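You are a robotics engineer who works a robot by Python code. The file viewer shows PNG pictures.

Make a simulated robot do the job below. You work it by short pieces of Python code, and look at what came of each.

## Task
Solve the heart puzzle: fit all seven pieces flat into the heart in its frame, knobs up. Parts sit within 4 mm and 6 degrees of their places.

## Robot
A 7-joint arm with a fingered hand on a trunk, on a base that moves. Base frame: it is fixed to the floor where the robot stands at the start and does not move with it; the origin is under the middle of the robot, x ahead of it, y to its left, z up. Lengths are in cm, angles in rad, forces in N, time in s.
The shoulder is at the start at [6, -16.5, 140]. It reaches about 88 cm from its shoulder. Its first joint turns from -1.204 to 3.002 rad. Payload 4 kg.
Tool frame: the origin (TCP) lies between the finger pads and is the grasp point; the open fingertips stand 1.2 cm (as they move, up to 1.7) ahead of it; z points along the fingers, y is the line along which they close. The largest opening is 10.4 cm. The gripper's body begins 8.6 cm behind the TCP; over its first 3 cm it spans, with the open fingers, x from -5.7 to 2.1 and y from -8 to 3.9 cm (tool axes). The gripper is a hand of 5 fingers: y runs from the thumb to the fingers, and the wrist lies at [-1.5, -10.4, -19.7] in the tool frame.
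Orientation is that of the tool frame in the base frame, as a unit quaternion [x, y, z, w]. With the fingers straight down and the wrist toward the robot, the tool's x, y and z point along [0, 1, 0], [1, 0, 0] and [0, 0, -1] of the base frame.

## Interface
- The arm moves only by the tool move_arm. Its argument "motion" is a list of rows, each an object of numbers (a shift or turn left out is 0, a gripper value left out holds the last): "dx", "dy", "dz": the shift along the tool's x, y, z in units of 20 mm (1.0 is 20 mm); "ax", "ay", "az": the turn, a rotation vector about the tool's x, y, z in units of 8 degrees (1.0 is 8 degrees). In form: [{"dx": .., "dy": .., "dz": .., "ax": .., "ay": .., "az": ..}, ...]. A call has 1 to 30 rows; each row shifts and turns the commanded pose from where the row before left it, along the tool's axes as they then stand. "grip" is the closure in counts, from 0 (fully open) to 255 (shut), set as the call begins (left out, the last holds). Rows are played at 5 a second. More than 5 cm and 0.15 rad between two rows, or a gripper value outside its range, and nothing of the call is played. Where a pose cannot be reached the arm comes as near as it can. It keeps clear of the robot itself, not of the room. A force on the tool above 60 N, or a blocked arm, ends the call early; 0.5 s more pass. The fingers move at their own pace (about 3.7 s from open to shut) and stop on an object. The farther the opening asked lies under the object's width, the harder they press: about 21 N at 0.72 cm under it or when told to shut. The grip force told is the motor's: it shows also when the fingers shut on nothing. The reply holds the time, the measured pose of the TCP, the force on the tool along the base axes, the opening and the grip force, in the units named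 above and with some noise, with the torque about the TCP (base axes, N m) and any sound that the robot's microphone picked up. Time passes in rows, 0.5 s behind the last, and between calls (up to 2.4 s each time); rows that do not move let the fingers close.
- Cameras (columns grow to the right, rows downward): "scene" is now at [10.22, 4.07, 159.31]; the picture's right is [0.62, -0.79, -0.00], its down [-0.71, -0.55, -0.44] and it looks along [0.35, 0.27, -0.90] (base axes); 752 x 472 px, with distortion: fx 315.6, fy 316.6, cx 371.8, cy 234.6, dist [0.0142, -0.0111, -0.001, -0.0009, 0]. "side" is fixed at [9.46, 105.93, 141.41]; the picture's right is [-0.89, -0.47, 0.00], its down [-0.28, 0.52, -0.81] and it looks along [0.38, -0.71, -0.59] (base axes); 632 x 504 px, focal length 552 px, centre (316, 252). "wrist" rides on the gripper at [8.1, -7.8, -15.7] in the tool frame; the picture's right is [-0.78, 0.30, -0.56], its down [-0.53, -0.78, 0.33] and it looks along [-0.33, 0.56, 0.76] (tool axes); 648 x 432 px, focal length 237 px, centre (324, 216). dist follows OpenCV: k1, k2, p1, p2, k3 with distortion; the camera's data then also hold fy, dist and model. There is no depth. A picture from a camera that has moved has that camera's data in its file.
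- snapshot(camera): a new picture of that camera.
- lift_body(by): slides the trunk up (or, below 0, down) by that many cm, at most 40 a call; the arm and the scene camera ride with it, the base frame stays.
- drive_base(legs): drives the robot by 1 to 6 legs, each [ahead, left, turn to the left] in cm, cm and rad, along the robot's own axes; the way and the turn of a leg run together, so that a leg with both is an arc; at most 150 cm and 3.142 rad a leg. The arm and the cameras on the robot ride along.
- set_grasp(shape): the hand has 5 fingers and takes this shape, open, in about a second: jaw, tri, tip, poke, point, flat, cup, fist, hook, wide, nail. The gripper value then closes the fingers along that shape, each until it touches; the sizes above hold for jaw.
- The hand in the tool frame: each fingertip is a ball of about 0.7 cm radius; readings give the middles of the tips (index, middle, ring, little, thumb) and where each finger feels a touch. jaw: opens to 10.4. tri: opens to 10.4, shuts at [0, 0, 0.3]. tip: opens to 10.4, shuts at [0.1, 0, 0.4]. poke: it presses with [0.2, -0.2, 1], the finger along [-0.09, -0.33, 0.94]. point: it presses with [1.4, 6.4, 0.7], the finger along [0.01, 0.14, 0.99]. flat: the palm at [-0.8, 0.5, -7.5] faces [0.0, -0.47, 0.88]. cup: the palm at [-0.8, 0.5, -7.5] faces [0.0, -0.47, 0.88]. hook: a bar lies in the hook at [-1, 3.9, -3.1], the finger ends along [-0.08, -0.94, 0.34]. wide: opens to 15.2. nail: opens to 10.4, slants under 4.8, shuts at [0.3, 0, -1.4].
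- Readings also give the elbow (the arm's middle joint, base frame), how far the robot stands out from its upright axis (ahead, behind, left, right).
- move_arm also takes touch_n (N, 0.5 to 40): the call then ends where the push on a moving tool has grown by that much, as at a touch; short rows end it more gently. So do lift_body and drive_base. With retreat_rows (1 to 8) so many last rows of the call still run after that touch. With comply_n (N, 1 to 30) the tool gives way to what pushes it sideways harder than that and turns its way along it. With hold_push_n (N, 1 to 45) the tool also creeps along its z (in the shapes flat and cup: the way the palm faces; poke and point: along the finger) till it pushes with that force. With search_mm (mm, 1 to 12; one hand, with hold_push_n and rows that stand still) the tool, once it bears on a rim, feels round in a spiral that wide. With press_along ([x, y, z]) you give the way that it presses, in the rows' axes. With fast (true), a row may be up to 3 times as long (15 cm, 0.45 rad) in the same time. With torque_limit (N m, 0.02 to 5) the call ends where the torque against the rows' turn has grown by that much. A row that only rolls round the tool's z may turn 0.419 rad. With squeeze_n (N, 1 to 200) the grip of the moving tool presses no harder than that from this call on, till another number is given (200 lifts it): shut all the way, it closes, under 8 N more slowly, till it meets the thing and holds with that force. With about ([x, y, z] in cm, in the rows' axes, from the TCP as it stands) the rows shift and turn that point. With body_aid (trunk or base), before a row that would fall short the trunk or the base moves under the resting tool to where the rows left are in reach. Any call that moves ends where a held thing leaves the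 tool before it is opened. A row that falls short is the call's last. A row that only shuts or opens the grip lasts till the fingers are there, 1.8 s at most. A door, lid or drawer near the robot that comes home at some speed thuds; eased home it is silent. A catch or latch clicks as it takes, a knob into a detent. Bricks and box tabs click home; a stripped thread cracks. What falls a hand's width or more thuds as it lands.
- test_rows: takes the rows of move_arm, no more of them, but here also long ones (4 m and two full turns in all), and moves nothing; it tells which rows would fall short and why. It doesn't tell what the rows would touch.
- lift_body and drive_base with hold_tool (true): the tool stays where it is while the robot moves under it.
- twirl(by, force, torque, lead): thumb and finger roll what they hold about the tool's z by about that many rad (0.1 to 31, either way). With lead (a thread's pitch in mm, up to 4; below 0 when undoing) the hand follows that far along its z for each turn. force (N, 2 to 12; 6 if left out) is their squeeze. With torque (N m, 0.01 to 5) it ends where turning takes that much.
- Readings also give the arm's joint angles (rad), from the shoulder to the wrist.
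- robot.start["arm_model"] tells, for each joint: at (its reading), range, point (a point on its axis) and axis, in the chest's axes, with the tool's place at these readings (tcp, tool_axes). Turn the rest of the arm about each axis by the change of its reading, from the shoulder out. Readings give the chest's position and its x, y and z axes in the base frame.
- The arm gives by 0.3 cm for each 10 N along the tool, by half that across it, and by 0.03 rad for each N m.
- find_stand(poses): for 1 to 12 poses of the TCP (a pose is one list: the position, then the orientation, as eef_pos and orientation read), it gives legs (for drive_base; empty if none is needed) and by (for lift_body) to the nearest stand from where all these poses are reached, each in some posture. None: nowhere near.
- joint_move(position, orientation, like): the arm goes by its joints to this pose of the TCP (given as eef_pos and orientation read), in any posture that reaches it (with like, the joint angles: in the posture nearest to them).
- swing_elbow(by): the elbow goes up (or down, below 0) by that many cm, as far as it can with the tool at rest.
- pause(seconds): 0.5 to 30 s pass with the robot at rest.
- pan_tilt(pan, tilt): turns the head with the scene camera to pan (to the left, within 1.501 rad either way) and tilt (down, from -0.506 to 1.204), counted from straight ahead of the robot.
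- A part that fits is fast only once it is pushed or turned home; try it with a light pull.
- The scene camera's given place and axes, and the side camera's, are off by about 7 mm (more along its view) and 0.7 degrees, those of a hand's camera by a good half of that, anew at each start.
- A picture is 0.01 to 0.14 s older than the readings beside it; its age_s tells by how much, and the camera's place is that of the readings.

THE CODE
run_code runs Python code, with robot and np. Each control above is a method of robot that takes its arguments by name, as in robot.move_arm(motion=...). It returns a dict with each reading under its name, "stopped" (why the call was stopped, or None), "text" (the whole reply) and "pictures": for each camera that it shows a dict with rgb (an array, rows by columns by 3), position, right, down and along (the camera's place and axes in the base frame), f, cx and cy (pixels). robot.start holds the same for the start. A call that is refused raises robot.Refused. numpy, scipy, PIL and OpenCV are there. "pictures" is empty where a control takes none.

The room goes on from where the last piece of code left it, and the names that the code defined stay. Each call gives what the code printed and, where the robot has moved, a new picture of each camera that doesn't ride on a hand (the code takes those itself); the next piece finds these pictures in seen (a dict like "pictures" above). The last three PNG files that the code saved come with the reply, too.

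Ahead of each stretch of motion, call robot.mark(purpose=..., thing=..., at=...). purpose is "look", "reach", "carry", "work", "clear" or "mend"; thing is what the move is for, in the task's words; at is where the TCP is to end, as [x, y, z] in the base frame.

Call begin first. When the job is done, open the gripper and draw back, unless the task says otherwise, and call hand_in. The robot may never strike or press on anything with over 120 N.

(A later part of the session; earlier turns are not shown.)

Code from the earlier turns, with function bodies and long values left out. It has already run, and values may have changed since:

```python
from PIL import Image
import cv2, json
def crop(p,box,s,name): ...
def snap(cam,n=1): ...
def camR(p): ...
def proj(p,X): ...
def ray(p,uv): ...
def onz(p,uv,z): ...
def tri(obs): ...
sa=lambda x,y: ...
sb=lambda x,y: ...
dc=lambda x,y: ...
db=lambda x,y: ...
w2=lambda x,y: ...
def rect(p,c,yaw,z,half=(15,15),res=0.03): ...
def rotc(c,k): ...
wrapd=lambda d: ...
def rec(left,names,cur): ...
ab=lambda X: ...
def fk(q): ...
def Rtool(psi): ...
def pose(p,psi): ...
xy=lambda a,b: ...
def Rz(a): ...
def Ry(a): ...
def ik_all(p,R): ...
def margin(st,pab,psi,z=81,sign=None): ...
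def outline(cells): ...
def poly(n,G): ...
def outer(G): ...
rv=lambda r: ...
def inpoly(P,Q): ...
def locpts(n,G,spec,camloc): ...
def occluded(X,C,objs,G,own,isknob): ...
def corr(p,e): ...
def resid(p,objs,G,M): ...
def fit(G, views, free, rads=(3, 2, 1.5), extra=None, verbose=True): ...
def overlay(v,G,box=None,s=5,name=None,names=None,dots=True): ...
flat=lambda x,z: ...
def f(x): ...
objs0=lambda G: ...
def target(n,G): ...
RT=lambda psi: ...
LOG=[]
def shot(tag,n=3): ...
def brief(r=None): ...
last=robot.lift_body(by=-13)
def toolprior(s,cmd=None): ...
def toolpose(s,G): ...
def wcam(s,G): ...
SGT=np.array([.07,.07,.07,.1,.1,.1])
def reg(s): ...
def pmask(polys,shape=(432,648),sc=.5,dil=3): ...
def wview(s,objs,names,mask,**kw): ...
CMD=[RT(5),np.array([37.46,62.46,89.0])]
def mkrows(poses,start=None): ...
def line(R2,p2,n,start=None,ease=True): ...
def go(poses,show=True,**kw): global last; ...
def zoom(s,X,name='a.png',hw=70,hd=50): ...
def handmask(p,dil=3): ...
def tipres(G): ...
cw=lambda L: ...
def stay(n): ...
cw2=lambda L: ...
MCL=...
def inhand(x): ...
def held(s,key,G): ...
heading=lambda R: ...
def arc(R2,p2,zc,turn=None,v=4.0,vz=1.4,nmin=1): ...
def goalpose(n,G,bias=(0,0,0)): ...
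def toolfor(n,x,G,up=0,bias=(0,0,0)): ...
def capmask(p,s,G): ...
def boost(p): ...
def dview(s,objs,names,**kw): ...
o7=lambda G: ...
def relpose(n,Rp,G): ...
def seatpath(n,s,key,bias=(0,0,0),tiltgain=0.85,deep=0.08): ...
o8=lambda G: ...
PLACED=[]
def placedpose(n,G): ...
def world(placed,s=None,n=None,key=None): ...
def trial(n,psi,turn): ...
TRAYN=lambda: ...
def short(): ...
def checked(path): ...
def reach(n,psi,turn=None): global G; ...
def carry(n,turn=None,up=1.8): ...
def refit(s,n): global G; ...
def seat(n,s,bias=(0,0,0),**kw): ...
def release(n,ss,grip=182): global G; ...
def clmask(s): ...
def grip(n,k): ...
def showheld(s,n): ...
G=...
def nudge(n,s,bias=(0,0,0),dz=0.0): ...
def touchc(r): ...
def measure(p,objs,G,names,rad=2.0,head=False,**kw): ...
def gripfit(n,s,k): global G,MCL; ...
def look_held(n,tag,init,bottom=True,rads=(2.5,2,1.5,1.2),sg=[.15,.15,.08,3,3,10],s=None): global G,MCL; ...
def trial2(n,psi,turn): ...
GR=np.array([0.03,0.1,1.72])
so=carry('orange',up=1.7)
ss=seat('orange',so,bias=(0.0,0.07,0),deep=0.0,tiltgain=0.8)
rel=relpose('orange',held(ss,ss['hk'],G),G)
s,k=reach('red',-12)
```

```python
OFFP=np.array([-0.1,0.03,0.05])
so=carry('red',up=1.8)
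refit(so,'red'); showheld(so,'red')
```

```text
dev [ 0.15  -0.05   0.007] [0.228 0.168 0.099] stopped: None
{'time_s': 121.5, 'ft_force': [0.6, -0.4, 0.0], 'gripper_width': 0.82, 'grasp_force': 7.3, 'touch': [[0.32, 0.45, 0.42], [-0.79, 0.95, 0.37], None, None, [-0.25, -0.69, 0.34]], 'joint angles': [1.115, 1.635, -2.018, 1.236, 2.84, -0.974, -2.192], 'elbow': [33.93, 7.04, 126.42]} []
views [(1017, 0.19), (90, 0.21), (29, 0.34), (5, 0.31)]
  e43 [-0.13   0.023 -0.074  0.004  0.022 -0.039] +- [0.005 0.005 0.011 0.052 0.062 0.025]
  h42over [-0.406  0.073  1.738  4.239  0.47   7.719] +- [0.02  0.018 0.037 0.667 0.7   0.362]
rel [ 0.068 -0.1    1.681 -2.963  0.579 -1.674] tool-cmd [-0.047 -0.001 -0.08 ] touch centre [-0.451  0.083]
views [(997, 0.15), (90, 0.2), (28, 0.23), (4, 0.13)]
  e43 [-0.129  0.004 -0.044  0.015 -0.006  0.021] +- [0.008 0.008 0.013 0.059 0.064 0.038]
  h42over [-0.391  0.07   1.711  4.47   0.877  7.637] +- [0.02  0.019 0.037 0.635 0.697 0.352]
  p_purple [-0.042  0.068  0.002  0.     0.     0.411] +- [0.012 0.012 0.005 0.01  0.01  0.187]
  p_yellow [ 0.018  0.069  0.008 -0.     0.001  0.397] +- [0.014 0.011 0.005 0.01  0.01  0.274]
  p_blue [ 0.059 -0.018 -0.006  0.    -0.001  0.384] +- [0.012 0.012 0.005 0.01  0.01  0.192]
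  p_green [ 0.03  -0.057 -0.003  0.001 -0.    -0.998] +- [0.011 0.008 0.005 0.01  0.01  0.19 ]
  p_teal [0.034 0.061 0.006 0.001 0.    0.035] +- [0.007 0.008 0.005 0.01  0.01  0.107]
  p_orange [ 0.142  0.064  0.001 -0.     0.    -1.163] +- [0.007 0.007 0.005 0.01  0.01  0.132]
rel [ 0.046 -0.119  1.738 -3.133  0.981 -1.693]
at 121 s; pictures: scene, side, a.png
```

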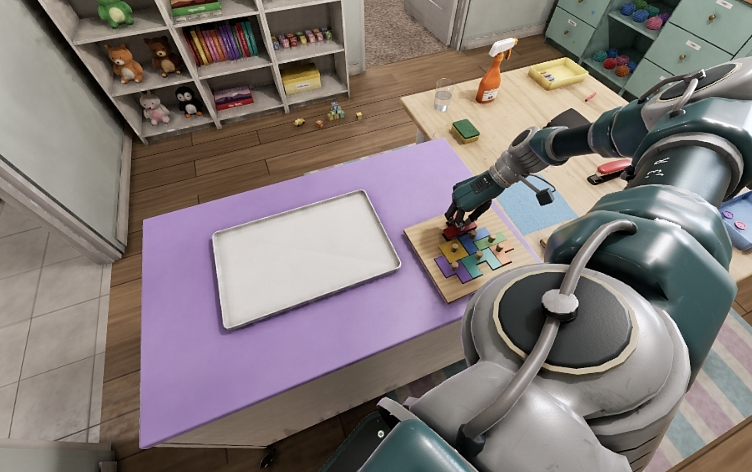

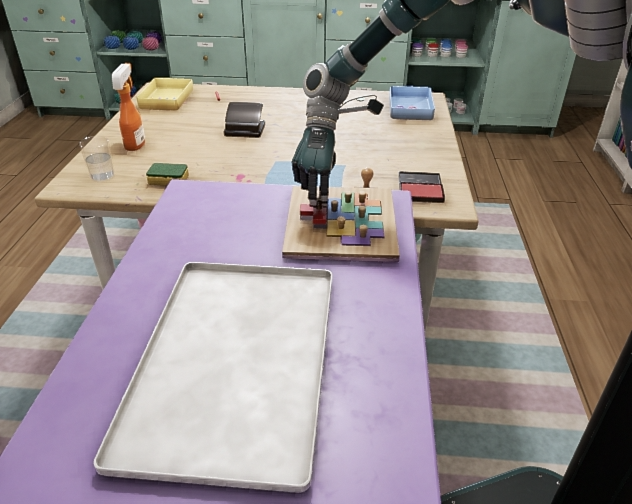

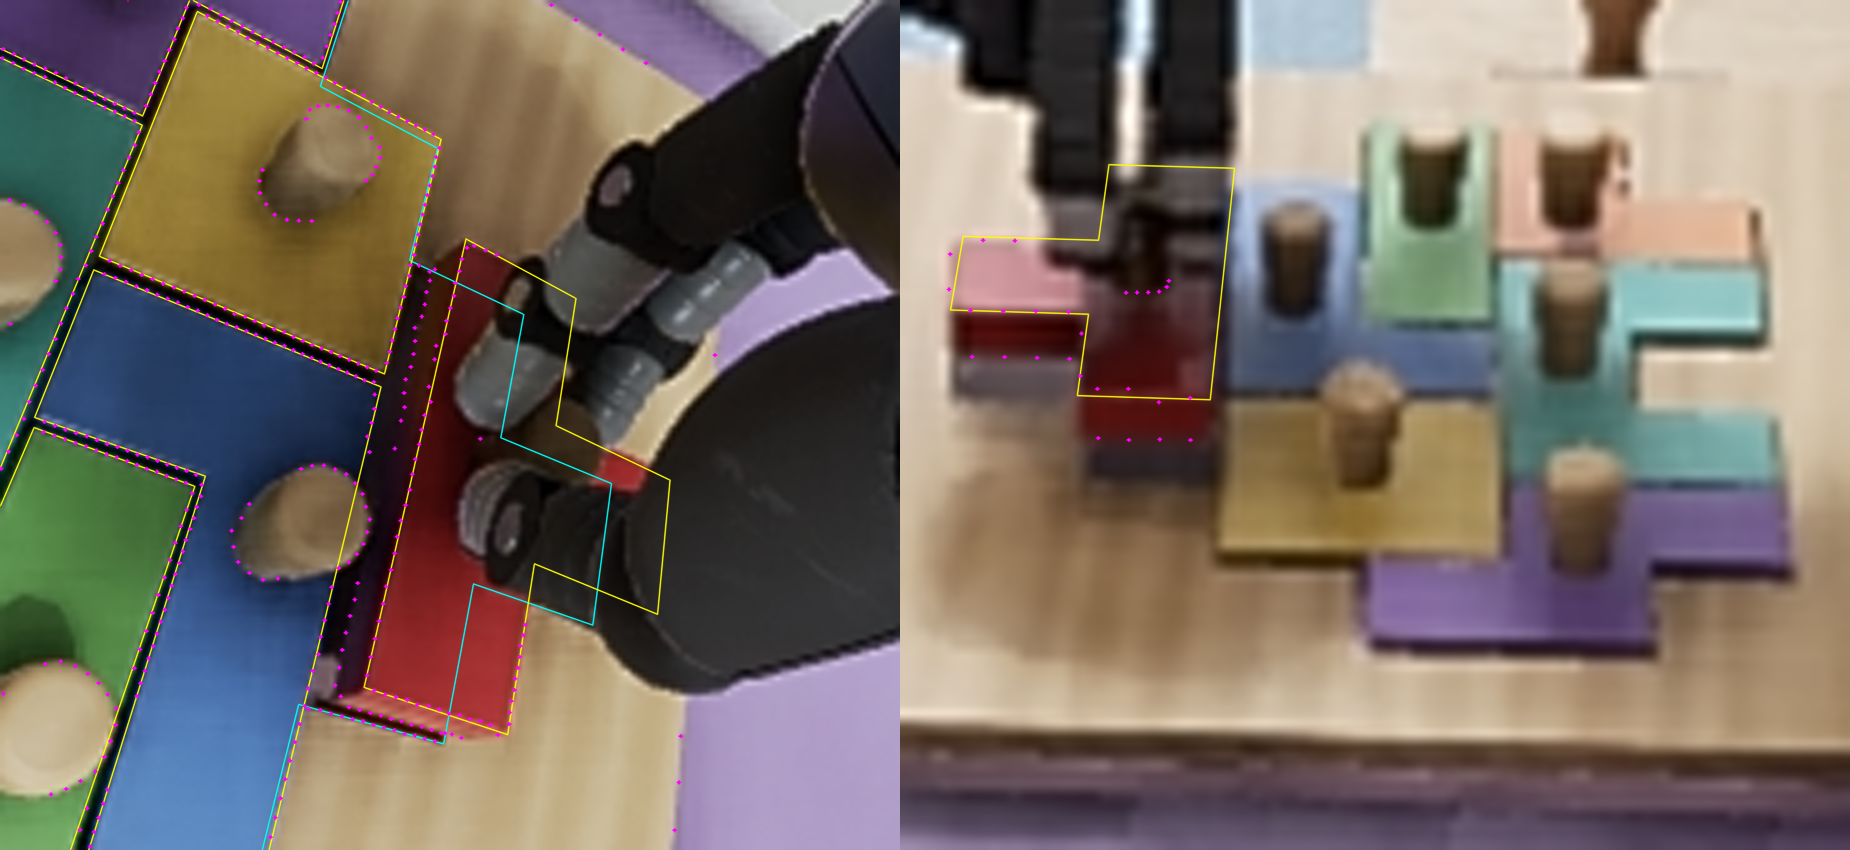

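```python
path=seatpath('red',so,so['hk'],bias=(0.03,0,0.3),tiltgain=0.9,deep=0.0)
checked(path)
go(line(path[-1][0],path[-1][1]+[0,0,1.22],3,ease=False),show=False,touch_n=3); short()
so2=look_held('red','low',so['hk'],rads=(2,1.5,1.2),sg=[.1,.1,.05,1.5,1.5,3])
refit(so2,'red'); showheld(so2,'red')
```

```text
Traceback (most recent call last):
  File "code49", line 3, in <module>
    checked(path)
    ~~~~~~~^^^^^^
  File "code24", line 7, in checked
    if not t.startswith('every row is in reach'): raise RuntimeError(t)
                                                  ^^^^^^^^^^^^^^^^^^^^^
RuntimeError: would fall short: row 5, 8 (row 5: joint 3, 5 at its end (1 is at the shoulder); short by 0.4 cm and 0.0 rad; another posture of the arm reaches the last pose; with body_aid the robot looks for a place from which the rows are in reach)
fingertips at the last pose, as now bent (base frame): [[51.4, 20.4, 81.7], [53.0, 21.6, 81.7], [55.0, 19.8, 88.5], [56.2, 20.2, 89.0], [52.8, 19.0, 81.6]]
at 121 s; pictures: scene, side
```

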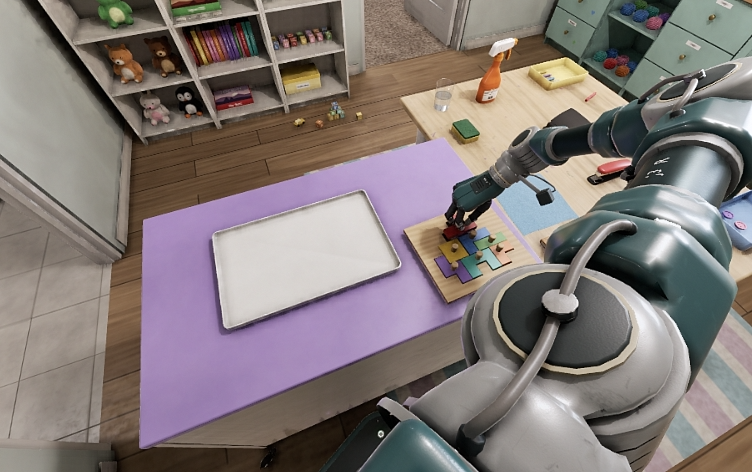

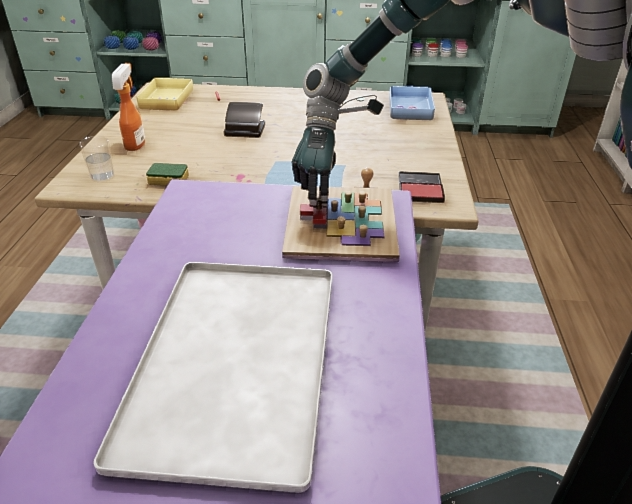

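```python
CH=np.mean([s_['r']['chest position'] for s_ in LOG[-6:]],0); CR=np.array(last['chest axes']).T; print(CH)
for R,p in (CMD,path[-1]):
    Q,el,m=ik_all(CR.T@(p-CH),CR.T@R)
    i=np.where((Q[:,5]<0)&(Q[:,1]>0.5)&(Q[:,0]>-0.6)&(Q[:,0]<1.8)&(Q[:,2]<0.8)&(Q[:,2]>-2.6))[0]
    i=i[np.argsort(Q[i,2])][::3]
    for j in i: print(Q[j],(CR@el[j]+CH).round(1),m[j].round(2))
    print()
```

```text
[ -5.875  37.555 126.982]
[ 1.651  1.678 -2.463  1.242  2.709 -0.991 -2.115] [ 33.4   5.7 125. ] 0.1
[ 0.212  1.637 -1.201  1.242  2.958 -0.953 -2.26 ] [ 35.5   7.7 127.3] -0.1
[-0.582  1.011  0.559  1.242  1.827 -1.403 -1.751] [ 26.1   4.7 111.5] 0.57
[-0.466  0.913  0.636  1.242  1.657 -1.526 -1.73 ] [ 25.2   6.3 108.3] 0.48
[-0.351  0.821  0.722  1.242  1.489 -1.652 -1.73 ] [ 24.7   8.5 105.4] 0.36

[-0.589  1.092  0.396  1.142  2.027 -1.333 -1.9  ] [ 27.8   4.8 113.3] 0.56
[-0.495  0.993  0.494  1.142  1.845 -1.441 -1.858] [ 26.6   5.7 110.3] 0.57
[-0.398  0.899  0.593  1.142  1.669 -1.556 -1.836] [ 25.7   7.3 107.4] 0.45
[-0.297  0.811  0.696  1.142  1.495 -1.672 -1.835] [ 25.2   9.4 104.8] 0.34
at 121 s; pictures: none, as the robot has not moved
```

```python
SW=np.radians(np.arange(0,360,0.5))
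def bestm(R,p,dH=0):
    Q,el,m=ik_all(CR.T@(p-CH-[0,0,dH]),CR.T@R)
    i=np.where((Q[:,5]<0)&(Q[:,1]>1.0)&(Q[:,2]<-1.0)&(Q[:,4]>1.5)&(Q[:,0]>0))[0]; j=i[m[i].argmax()]; return Q[j],m[j].round(3)
R2,p2=path[-1]
print('now',*bestm(*CMD))
for h in (2.2,1.7,1.22,0.6,0): print(h,*bestm(R2,p2+[0,0,h]))
for dH in (-6,-3,3): print('dH',dH,*bestm(R2,p2,dH))
for h in (1.7,1.4,1.22):
    print(h,robot.test_rows(motion=mkrows(line(R2,p2+[0,0,h],3,ease=False)))['text'].split('fingertips')[0])
```

```text
now [ 2.781  2.313 -2.427  1.242  1.503 -1.641 -1.729] 0.139
2.2 [ 2.81   2.314 -2.412  1.2    1.523 -1.694 -1.786] 0.153
1.7 [ 2.818  2.318 -2.419  1.188  1.515 -1.689 -1.797] 0.146
1.22 [ 2.826  2.322 -2.426  1.175  1.508 -1.685 -1.807] 0.139
0.6 [ 2.835  2.326 -2.436  1.159  1.501 -1.679 -1.821] 0.129
0 [ 2.84   2.327 -2.45   1.142  1.502 -1.667 -1.835] 0.115
dH -6 [ 1.629  1.77  -2.267  1.285  2.572 -1.122 -2.034] 0.29
dH -3 [ 2.8    2.309 -2.398  1.219  1.53  -1.704 -1.768] 0.167
dH 3 [ 2.876  2.33  -2.52   1.051  1.502 -1.615 -1.905] 0.046
1.7 every row is in reach

1.4 every row is in reach

1.22 every row is in reach
at 121 s; pictures: scene, side
```

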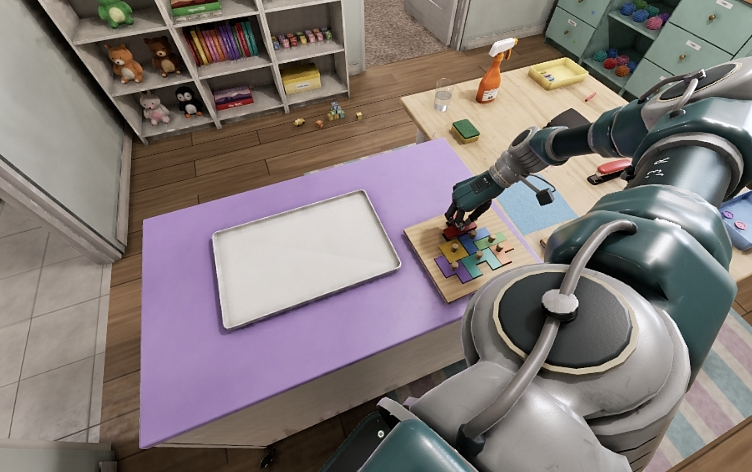

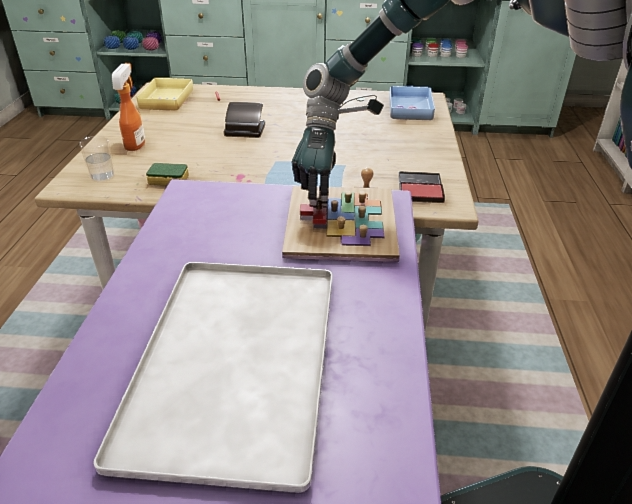

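```python
go(checked(line(R2,p2+[0,0,1.6],4,ease=False)),show=False,touch_n=3); short()
so2=look_held('red','low',so['hk'],rads=(2,1.5,1.2),sg=[.1,.1,.05,1.5,1.5,3])
refit(so2,'red'); showheld(so2,'red')
```

```text
dev [ 0.075  0.028 -0.014] [-0.399 -0.175  0.198] stopped: None
{'time_s': 122.8, 'ft_force': [-0.2, -0.3, -0.7], 'gripper_width': 0.82, 'grasp_force': 6.6, 'touch': [[0.31, 0.59, 0.43], [-0.74, 0.88, 0.41], None, None, [-0.24, -0.59, 0.28]], 'joint angles': [1.475, 1.628, -2.37, 1.194, 2.854, -1.035, -2.246], 'elbow': [33.9, 6.75, 125.65]} []
views [(1014, 0.17), (90, 0.19), (34, 0.16), (5, 0.07)]
  e44 [-0.142  0.001  0.041  0.078  0.037  0.036] +- [0.005 0.005 0.01  0.052 0.057 0.024]
  h43low [-0.392  0.061  1.707  4.734  0.741  7.409] +- [0.016 0.017 0.028 0.567 0.61  0.324]
rel [ 0.023  0.     1.736 -1.221 -0.121  0.144] tool-cmd [-0.066  0.     0.083] touch centre [-0.387  0.111]
views [(991, 0.15), (90, 0.19), (34, 0.16), (5, 0.08)]
  e44 [-0.143 -0.003  0.033  0.089  0.052  0.028] +- [0.008 0.008 0.014 0.059 0.068 0.039]
  h43low [-0.389  0.057  1.7    4.831  0.747  7.356] +- [0.018 0.019 0.033 0.625 0.667 0.348]
  p_purple [-0.047  0.063  0.001  0.     0.     0.414] +- [0.014 0.012 0.005 0.01  0.01  0.195]
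  p_yellow [0.011 0.055 0.009 0.    0.001 0.44 ] +- [0.015 0.012 0.005 0.01  0.01  0.285]
  p_blue [ 0.059 -0.019 -0.006  0.    -0.001  0.392] +- [0.012 0.012 0.005 0.01  0.01  0.197]
  p_green [ 0.03  -0.06  -0.002  0.001 -0.    -1.063] +- [0.012 0.008 0.005 0.01  0.01  0.202]
  p_teal [0.034 0.059 0.006 0.    0.    0.052] +- [0.007 0.008 0.005 0.01  0.01  0.106]
  p_orange [ 0.137  0.063  0.002 -0.     0.    -1.035] +- [0.007 0.007 0.005 0.01  0.01  0.123]
rel [ 0.017 -0.006  1.734 -1.3   -0.095  0.081]
at 123 s; pictures: scene, side, a.png
```

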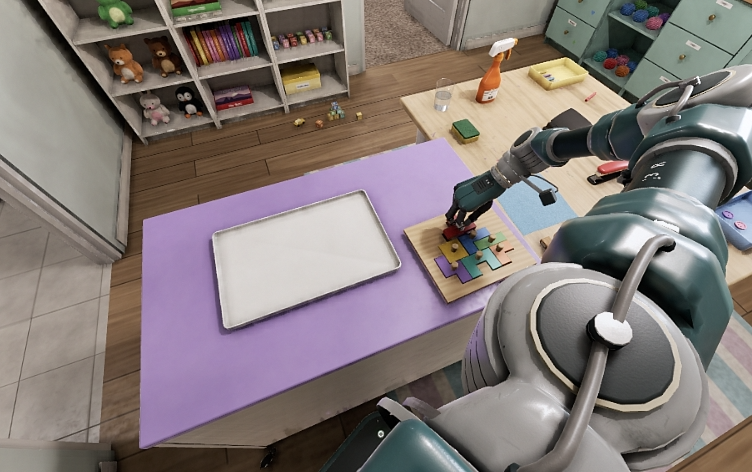

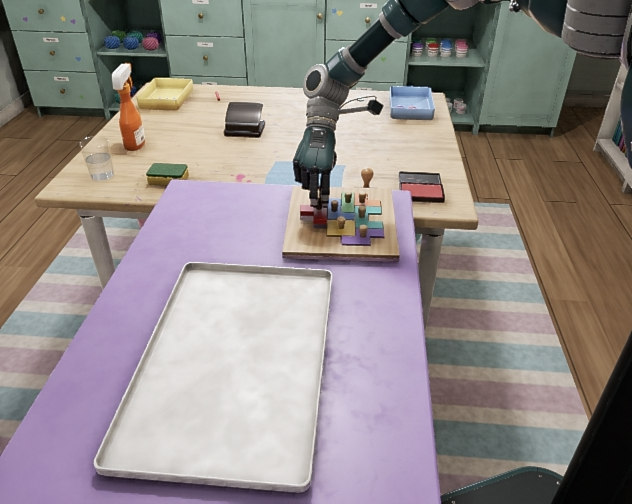

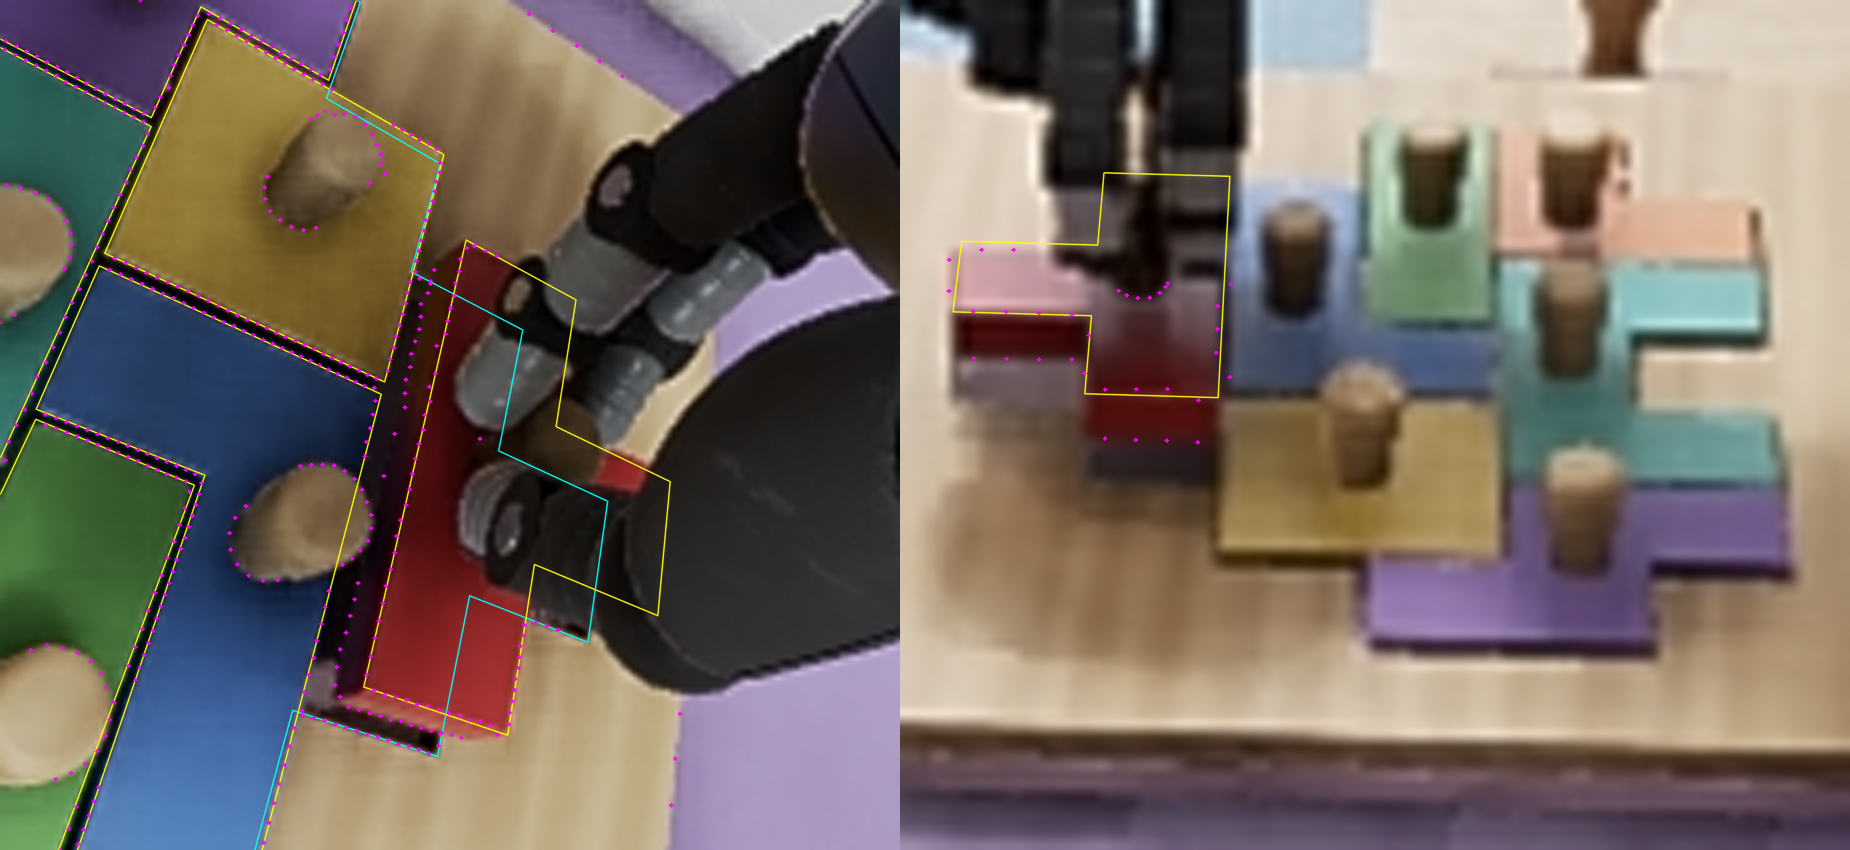

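```python
last=robot.lift_body(by=-1.7,touch_n=3); brief(); CMD[1]=CMD[1]-[0,0,1.7]
ss=look_held('red','seat',so2['hk'],bottom=False,rads=(2,1.5,1.2),sg=[.2,.2,.1,2,2,5])
```

```text
{'stopped': 'the force on the tool changed by as much as was asked; the commanded pose is now the measured one', 'time_s': 124.2, 'eef_pos': [52.5, 19.91, 82.65], 'orientation': [-0.152, 0.988, 0.032, 0.003], 'ft_force': [0.0, -0.1, -0.1], 'wrist_torque': [-0.02, -0.02, -0.02], 'gripper_width': 0.86, 'grasp_force': 7.5, 'fingertips': [[0.89, 0.69, 0.25], [-1.03, 1.29, 0.38], [-2.48, -0.5, -6.54], [-3.71, -0.5, -7.02], [-0.1, -1.08, 0.21]], 'touch': [[0.27, 0.48, 0.37], [-0.65, 0.85, 0.51], None, None, [-0.16, -0.65, 0.3]], 'joint angles': [1.639, 1.641, -2.512, 1.194, 2.824, -1.04, -2.229], 'elbow': [33.86, 6.65, 124.19]}
views [(1033, 0.16), (51, 0.14), (26, 0.2), (5, 0.65)]
  e45 [-0.137  0.001 -0.028  0.007 -0.003  0.06 ] +- [0.004 0.004 0.009 0.049 0.053 0.023]
  h44seat [-0.376  0.079  1.688  5.147  0.183  7.399] +- [0.024 0.03  0.039 0.996 0.889 0.489]
rel [-0.029  0.008  0.739 -1.658 -0.557  0.131] tool-cmd [-0.093 -0.027  0.766] touch centre [-0.431  0.021]
at 124 s; pictures: scene, side, a.png
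```

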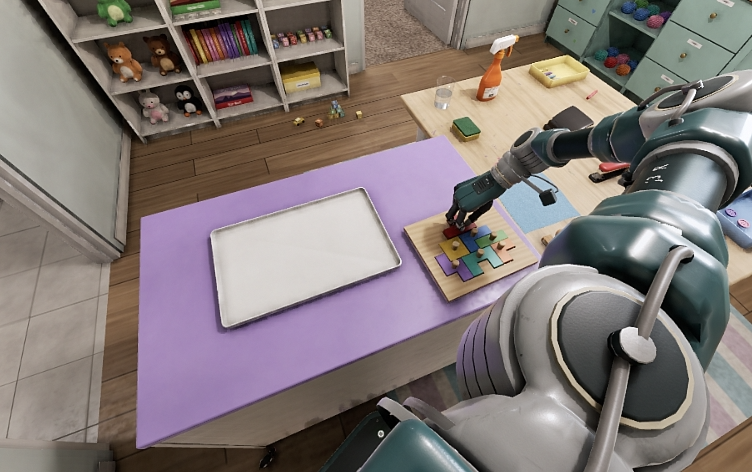

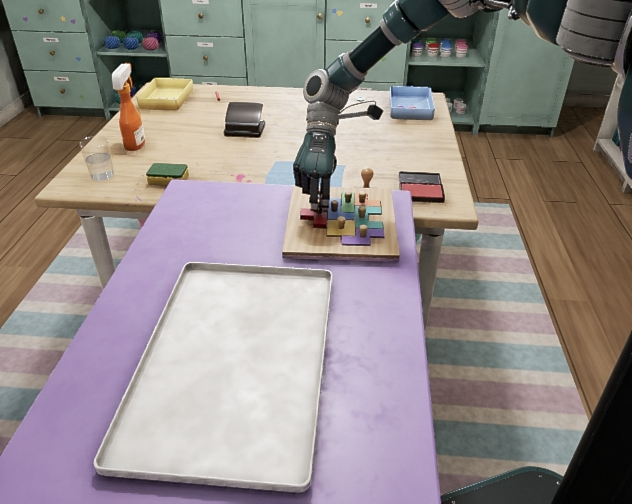

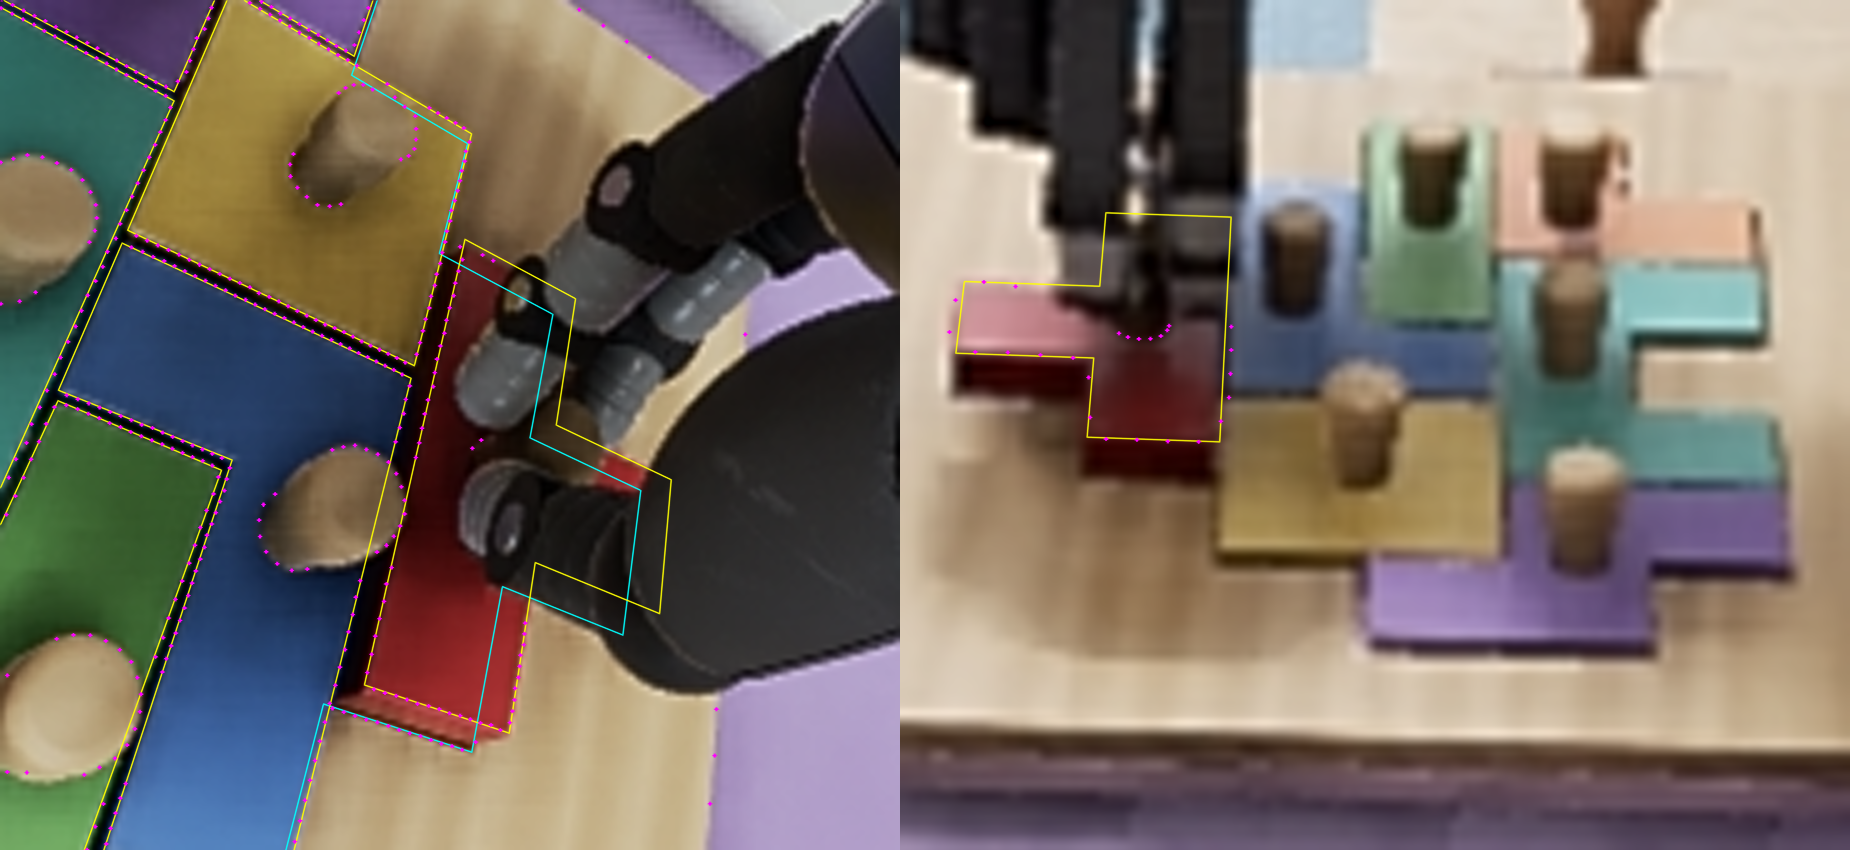

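```python
print([s_['r']['trunk travel left (down, up)'] for s_ in LOG[-3:]]); print(last['text'][-400:])
sx=shot('stop red',12); reg(sx); G[sx['key']]=G[ss['key']].copy(); sx['hk']='hx'; G['hx']=G[ss['hk']].copy()
o=world(PLACED,sx,'red','hx'); G['cs3']=np.zeros(6)
vs=[wview(sx,o,['frame']+PLACED,MCL,bottom=False),wview(sx,o,['red'],MCL,bottom=False),dview(sx,o,['red'],bottom=False),dview(sx,o,['frame']+PLACED,bottom=False)]
G['cd3']=np.zeros(6)
for v in vs[2:]: v['cam']=lambda G:corr(sx['D'],G['cd']+G['cd3'])
vsc=dict(cam=lambda G:corr(sx['S'],G['cs']+G['cs3']),objs=o,names=['frame','red']+PLACED,kw=dict(mask=capmask(corr(sx['S'],G['cs']),sx,G)|pmask([[(455,380),(470,310),(530,265),(752,200),(752,472)]],(472,752),1),bottom=False))
G=fit(G,[vsc],{'cs3':(0,[.3,.3,.3,.2,.2,.2])},rads=(2,1.5,1))
G=fit(G,vs+[vsc],{sx['key']:(0,SGT*2),'hx':(None,[.2,.2,.1,2,2,5]),'cs3':(0,[.3,.3,.3,.2,.2,.2]),'cd3':(0,[.1,.1,.1,.02,.02,.02])},rads=(1.5,1.2,1.0))
print('rel',relpose('red',held(sx,'hx',G),G))
def ov(v,box,s):
    p=boost(v['cam'](G)); return overlay(dict(v,cam=lambda G:p),G,box=box,s=s,names=['frame','red'],dots=False), cv2.resize(p['rgb'][box[1]:box[3],box[0]:box[2]],None,fx=s,fy=s,interpolation=cv2.INTER_CUBIC)
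Image.fromarray(np.hstack(ov(vs[1],(270,205,360,325),8))).save('a.png')
Image.fromarray(np.hstack(ov(vs[2],(295,195,335,235),18))).save('b.png')
Image.fromarray(np.hstack(ov(vsc,(435,210,480,250),16))).save('c.png')
```

```text
[[-76.5, 14.5], [-76.5, 14.5], [-75.5, 15.5]]
 124.19]
trunk travel left (down, up): [-75.5, 15.5]
robot x, y, heading: [-6.9, 37.65, 0.815]
stands out: [33.5, 24.0, 24.0, 71.7]
chest position: [-5.89, 37.45, 126.02]
chest axes: [[0.6851, 0.7285, -0.0008], [-0.7285, 0.6851, 0.0049], [0.0041, -0.0028, 1.0]]
head pan, tilt: [-0.799, 0.972]
stopped: the force on the tool changed by as much as was asked; the commanded pose is now the measured one
views [(338, 0.16)]
  cs3 [ 0.131 -0.16   0.289  0.027 -0.026  0.014] +- [0.165 0.192 0.159 0.137 0.126 0.113]
views [(1030, 0.16), (52, 0.13), (23, 0.22), (422, 0.22), (337, 0.16)]
  e46 [-0.139  0.001 -0.032  0.014  0.012  0.066] +- [0.005 0.005 0.011 0.057 0.065 0.025]
  hx [-0.39   0.089  1.713  5.028 -0.065  7.436] +- [0.027 0.03  0.045 0.999 0.916 0.493]
  cs3 [ 0.131 -0.16   0.288  0.027 -0.026  0.013] +- [0.165 0.192 0.159 0.137 0.126 0.113]
  cd3 [-0.005  0.018 -0.014 -0.004  0.     0.002] +- [0.039 0.036 0.087 0.018 0.019 0.02 ]
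rel [-0.015  0.018  0.711 -1.558 -0.807  0.166]
at 124 s; pictures: a.png, b.png, c.png
```

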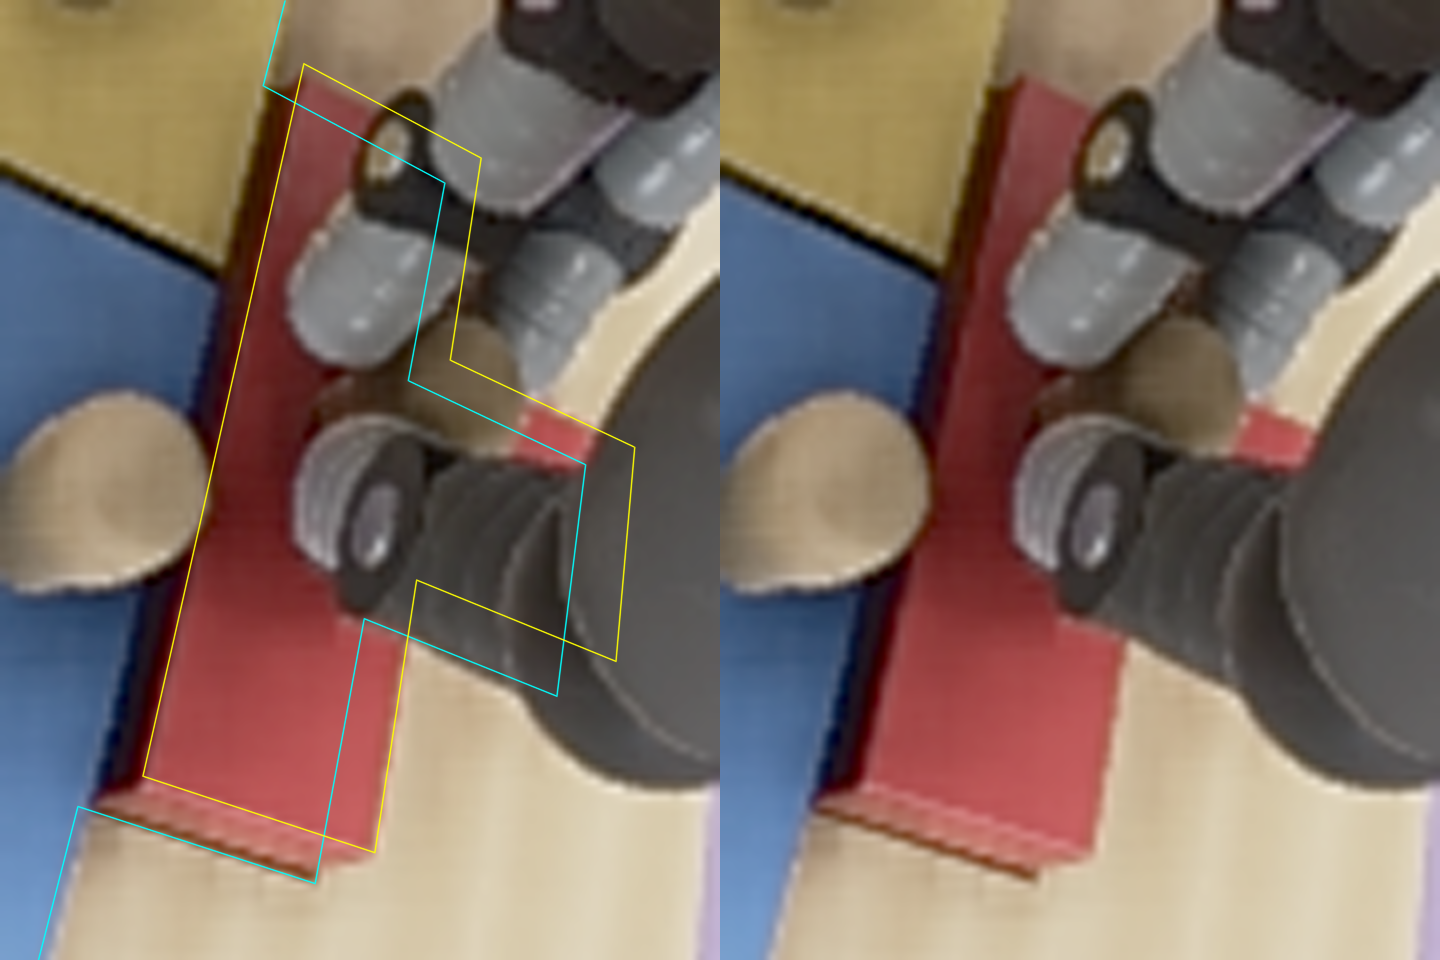

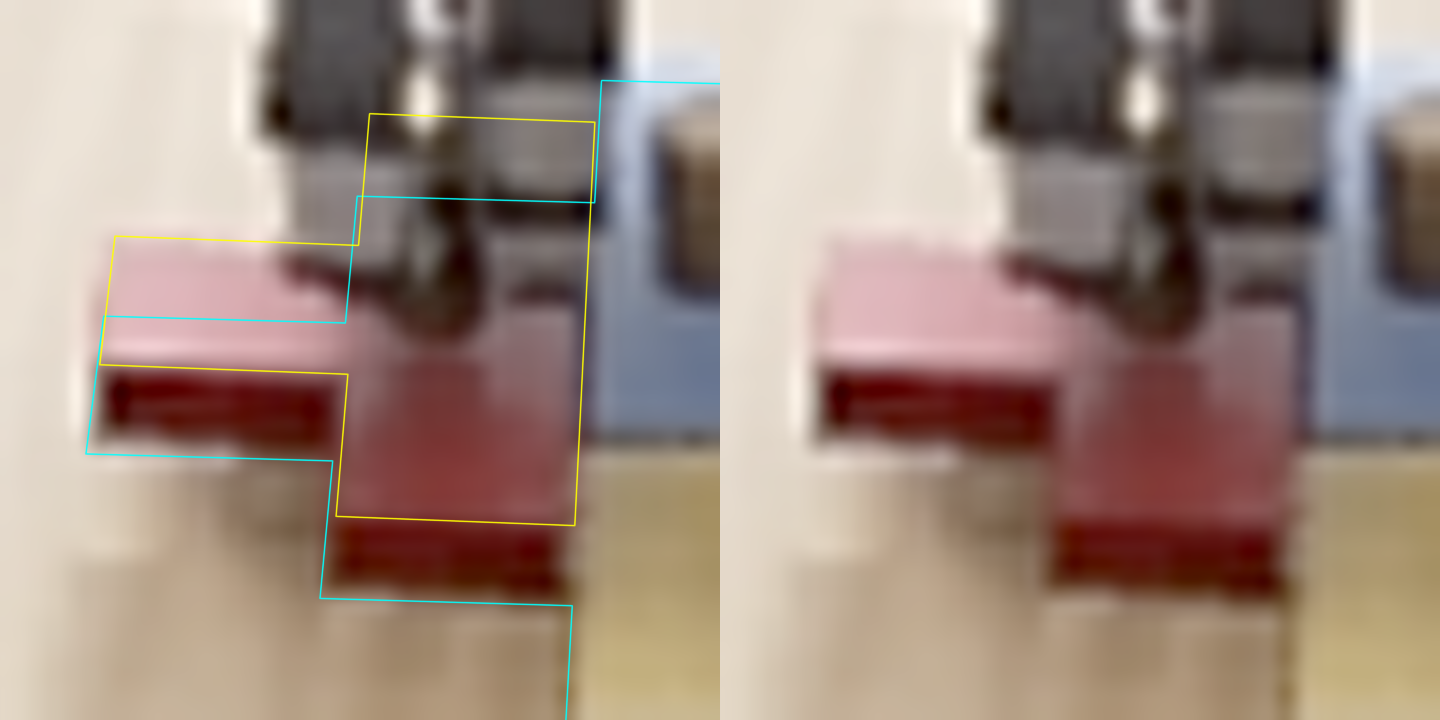

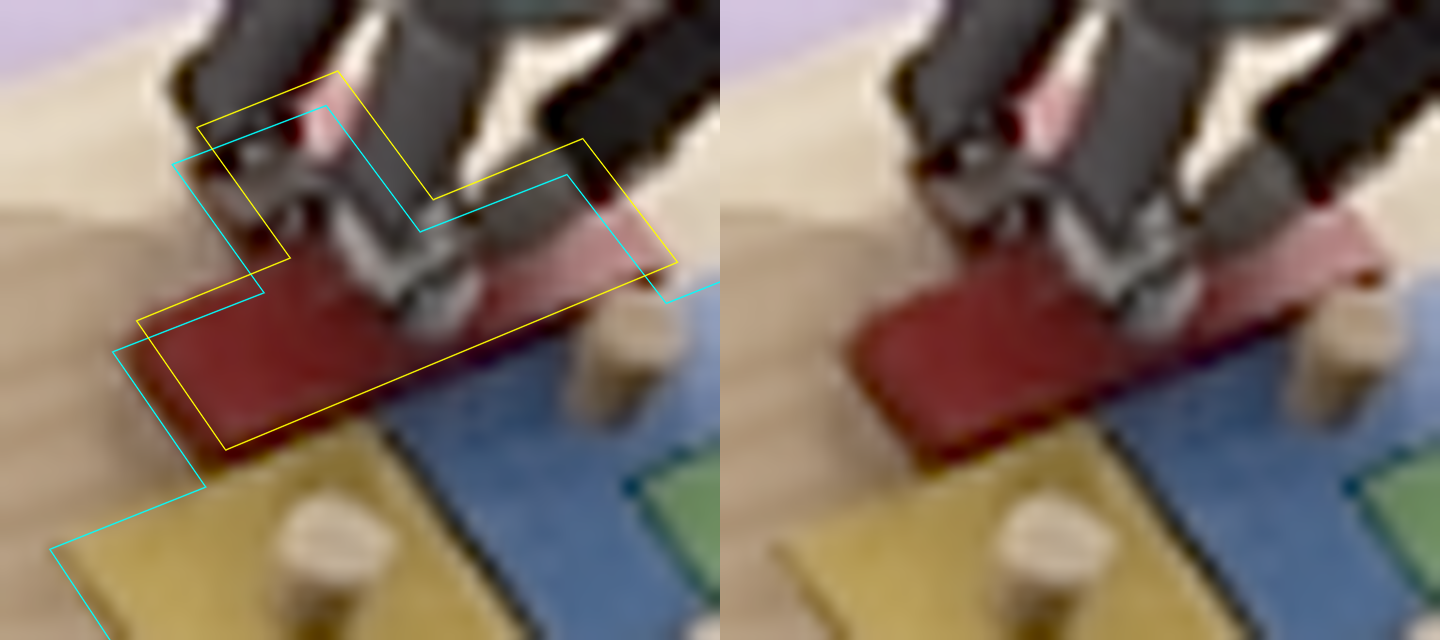

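```python
last=robot.lift_body(by=-0.7,touch_n=4.5); brief()
ss=look_held('red','seat',ss['hk'],bottom=False,rads=(2,1.5,1.2),sg=[.2,.2,.1,2,2,5])
CMD[:]=toolpose(ss,G)
```

```text
{'stopped': None, 'time_s': 125.3, 'eef_pos': [52.48, 20.08, 81.89], 'orientation': [-0.152, 0.988, 0.032, 0.004], 'ft_force': [-0.4, 0.4, 2.5], 'wrist_torque': [-0.01, -0.01, 0.01], 'gripper_width': 0.87, 'grasp_force': 7.0, 'fingertips': [[0.89, 0.69, 0.25], [-1.03, 1.29, 0.38], [-2.48, -0.5, -6.54], [-3.71, -0.5, -7.02], [0.03, -1.09, 0.24]], 'touch': [[0.34, 0.5, 0.44], [-0.64, 0.91, 0.39], None, None, [-0.19, -0.63, 0.28]], 'joint angles': [1.667, 1.639, -2.539, 1.19, 2.826, -1.04, -2.231], 'elbow': [33.88, 6.87, 123.73]}
views [(1030, 0.17), (52, 0.18), (22, 0.26), (7, 0.39)]
  e47 [-0.147 -0.011  0.031  0.017  0.001  0.065] +- [0.004 0.004 0.009 0.048 0.054 0.024]
  h46seat [-0.288  0.003  1.694  4.501  1.536  8.675] +- [0.026 0.025 0.042 0.746 0.945 0.426]
rel [-0.075  0.015  0.056 -0.794  0.688  1.435] tool-cmd [-0.076  0.057  0.096] touch centre [-0.386  0.078]
at 125 s; pictures: scene, side, a.png
```

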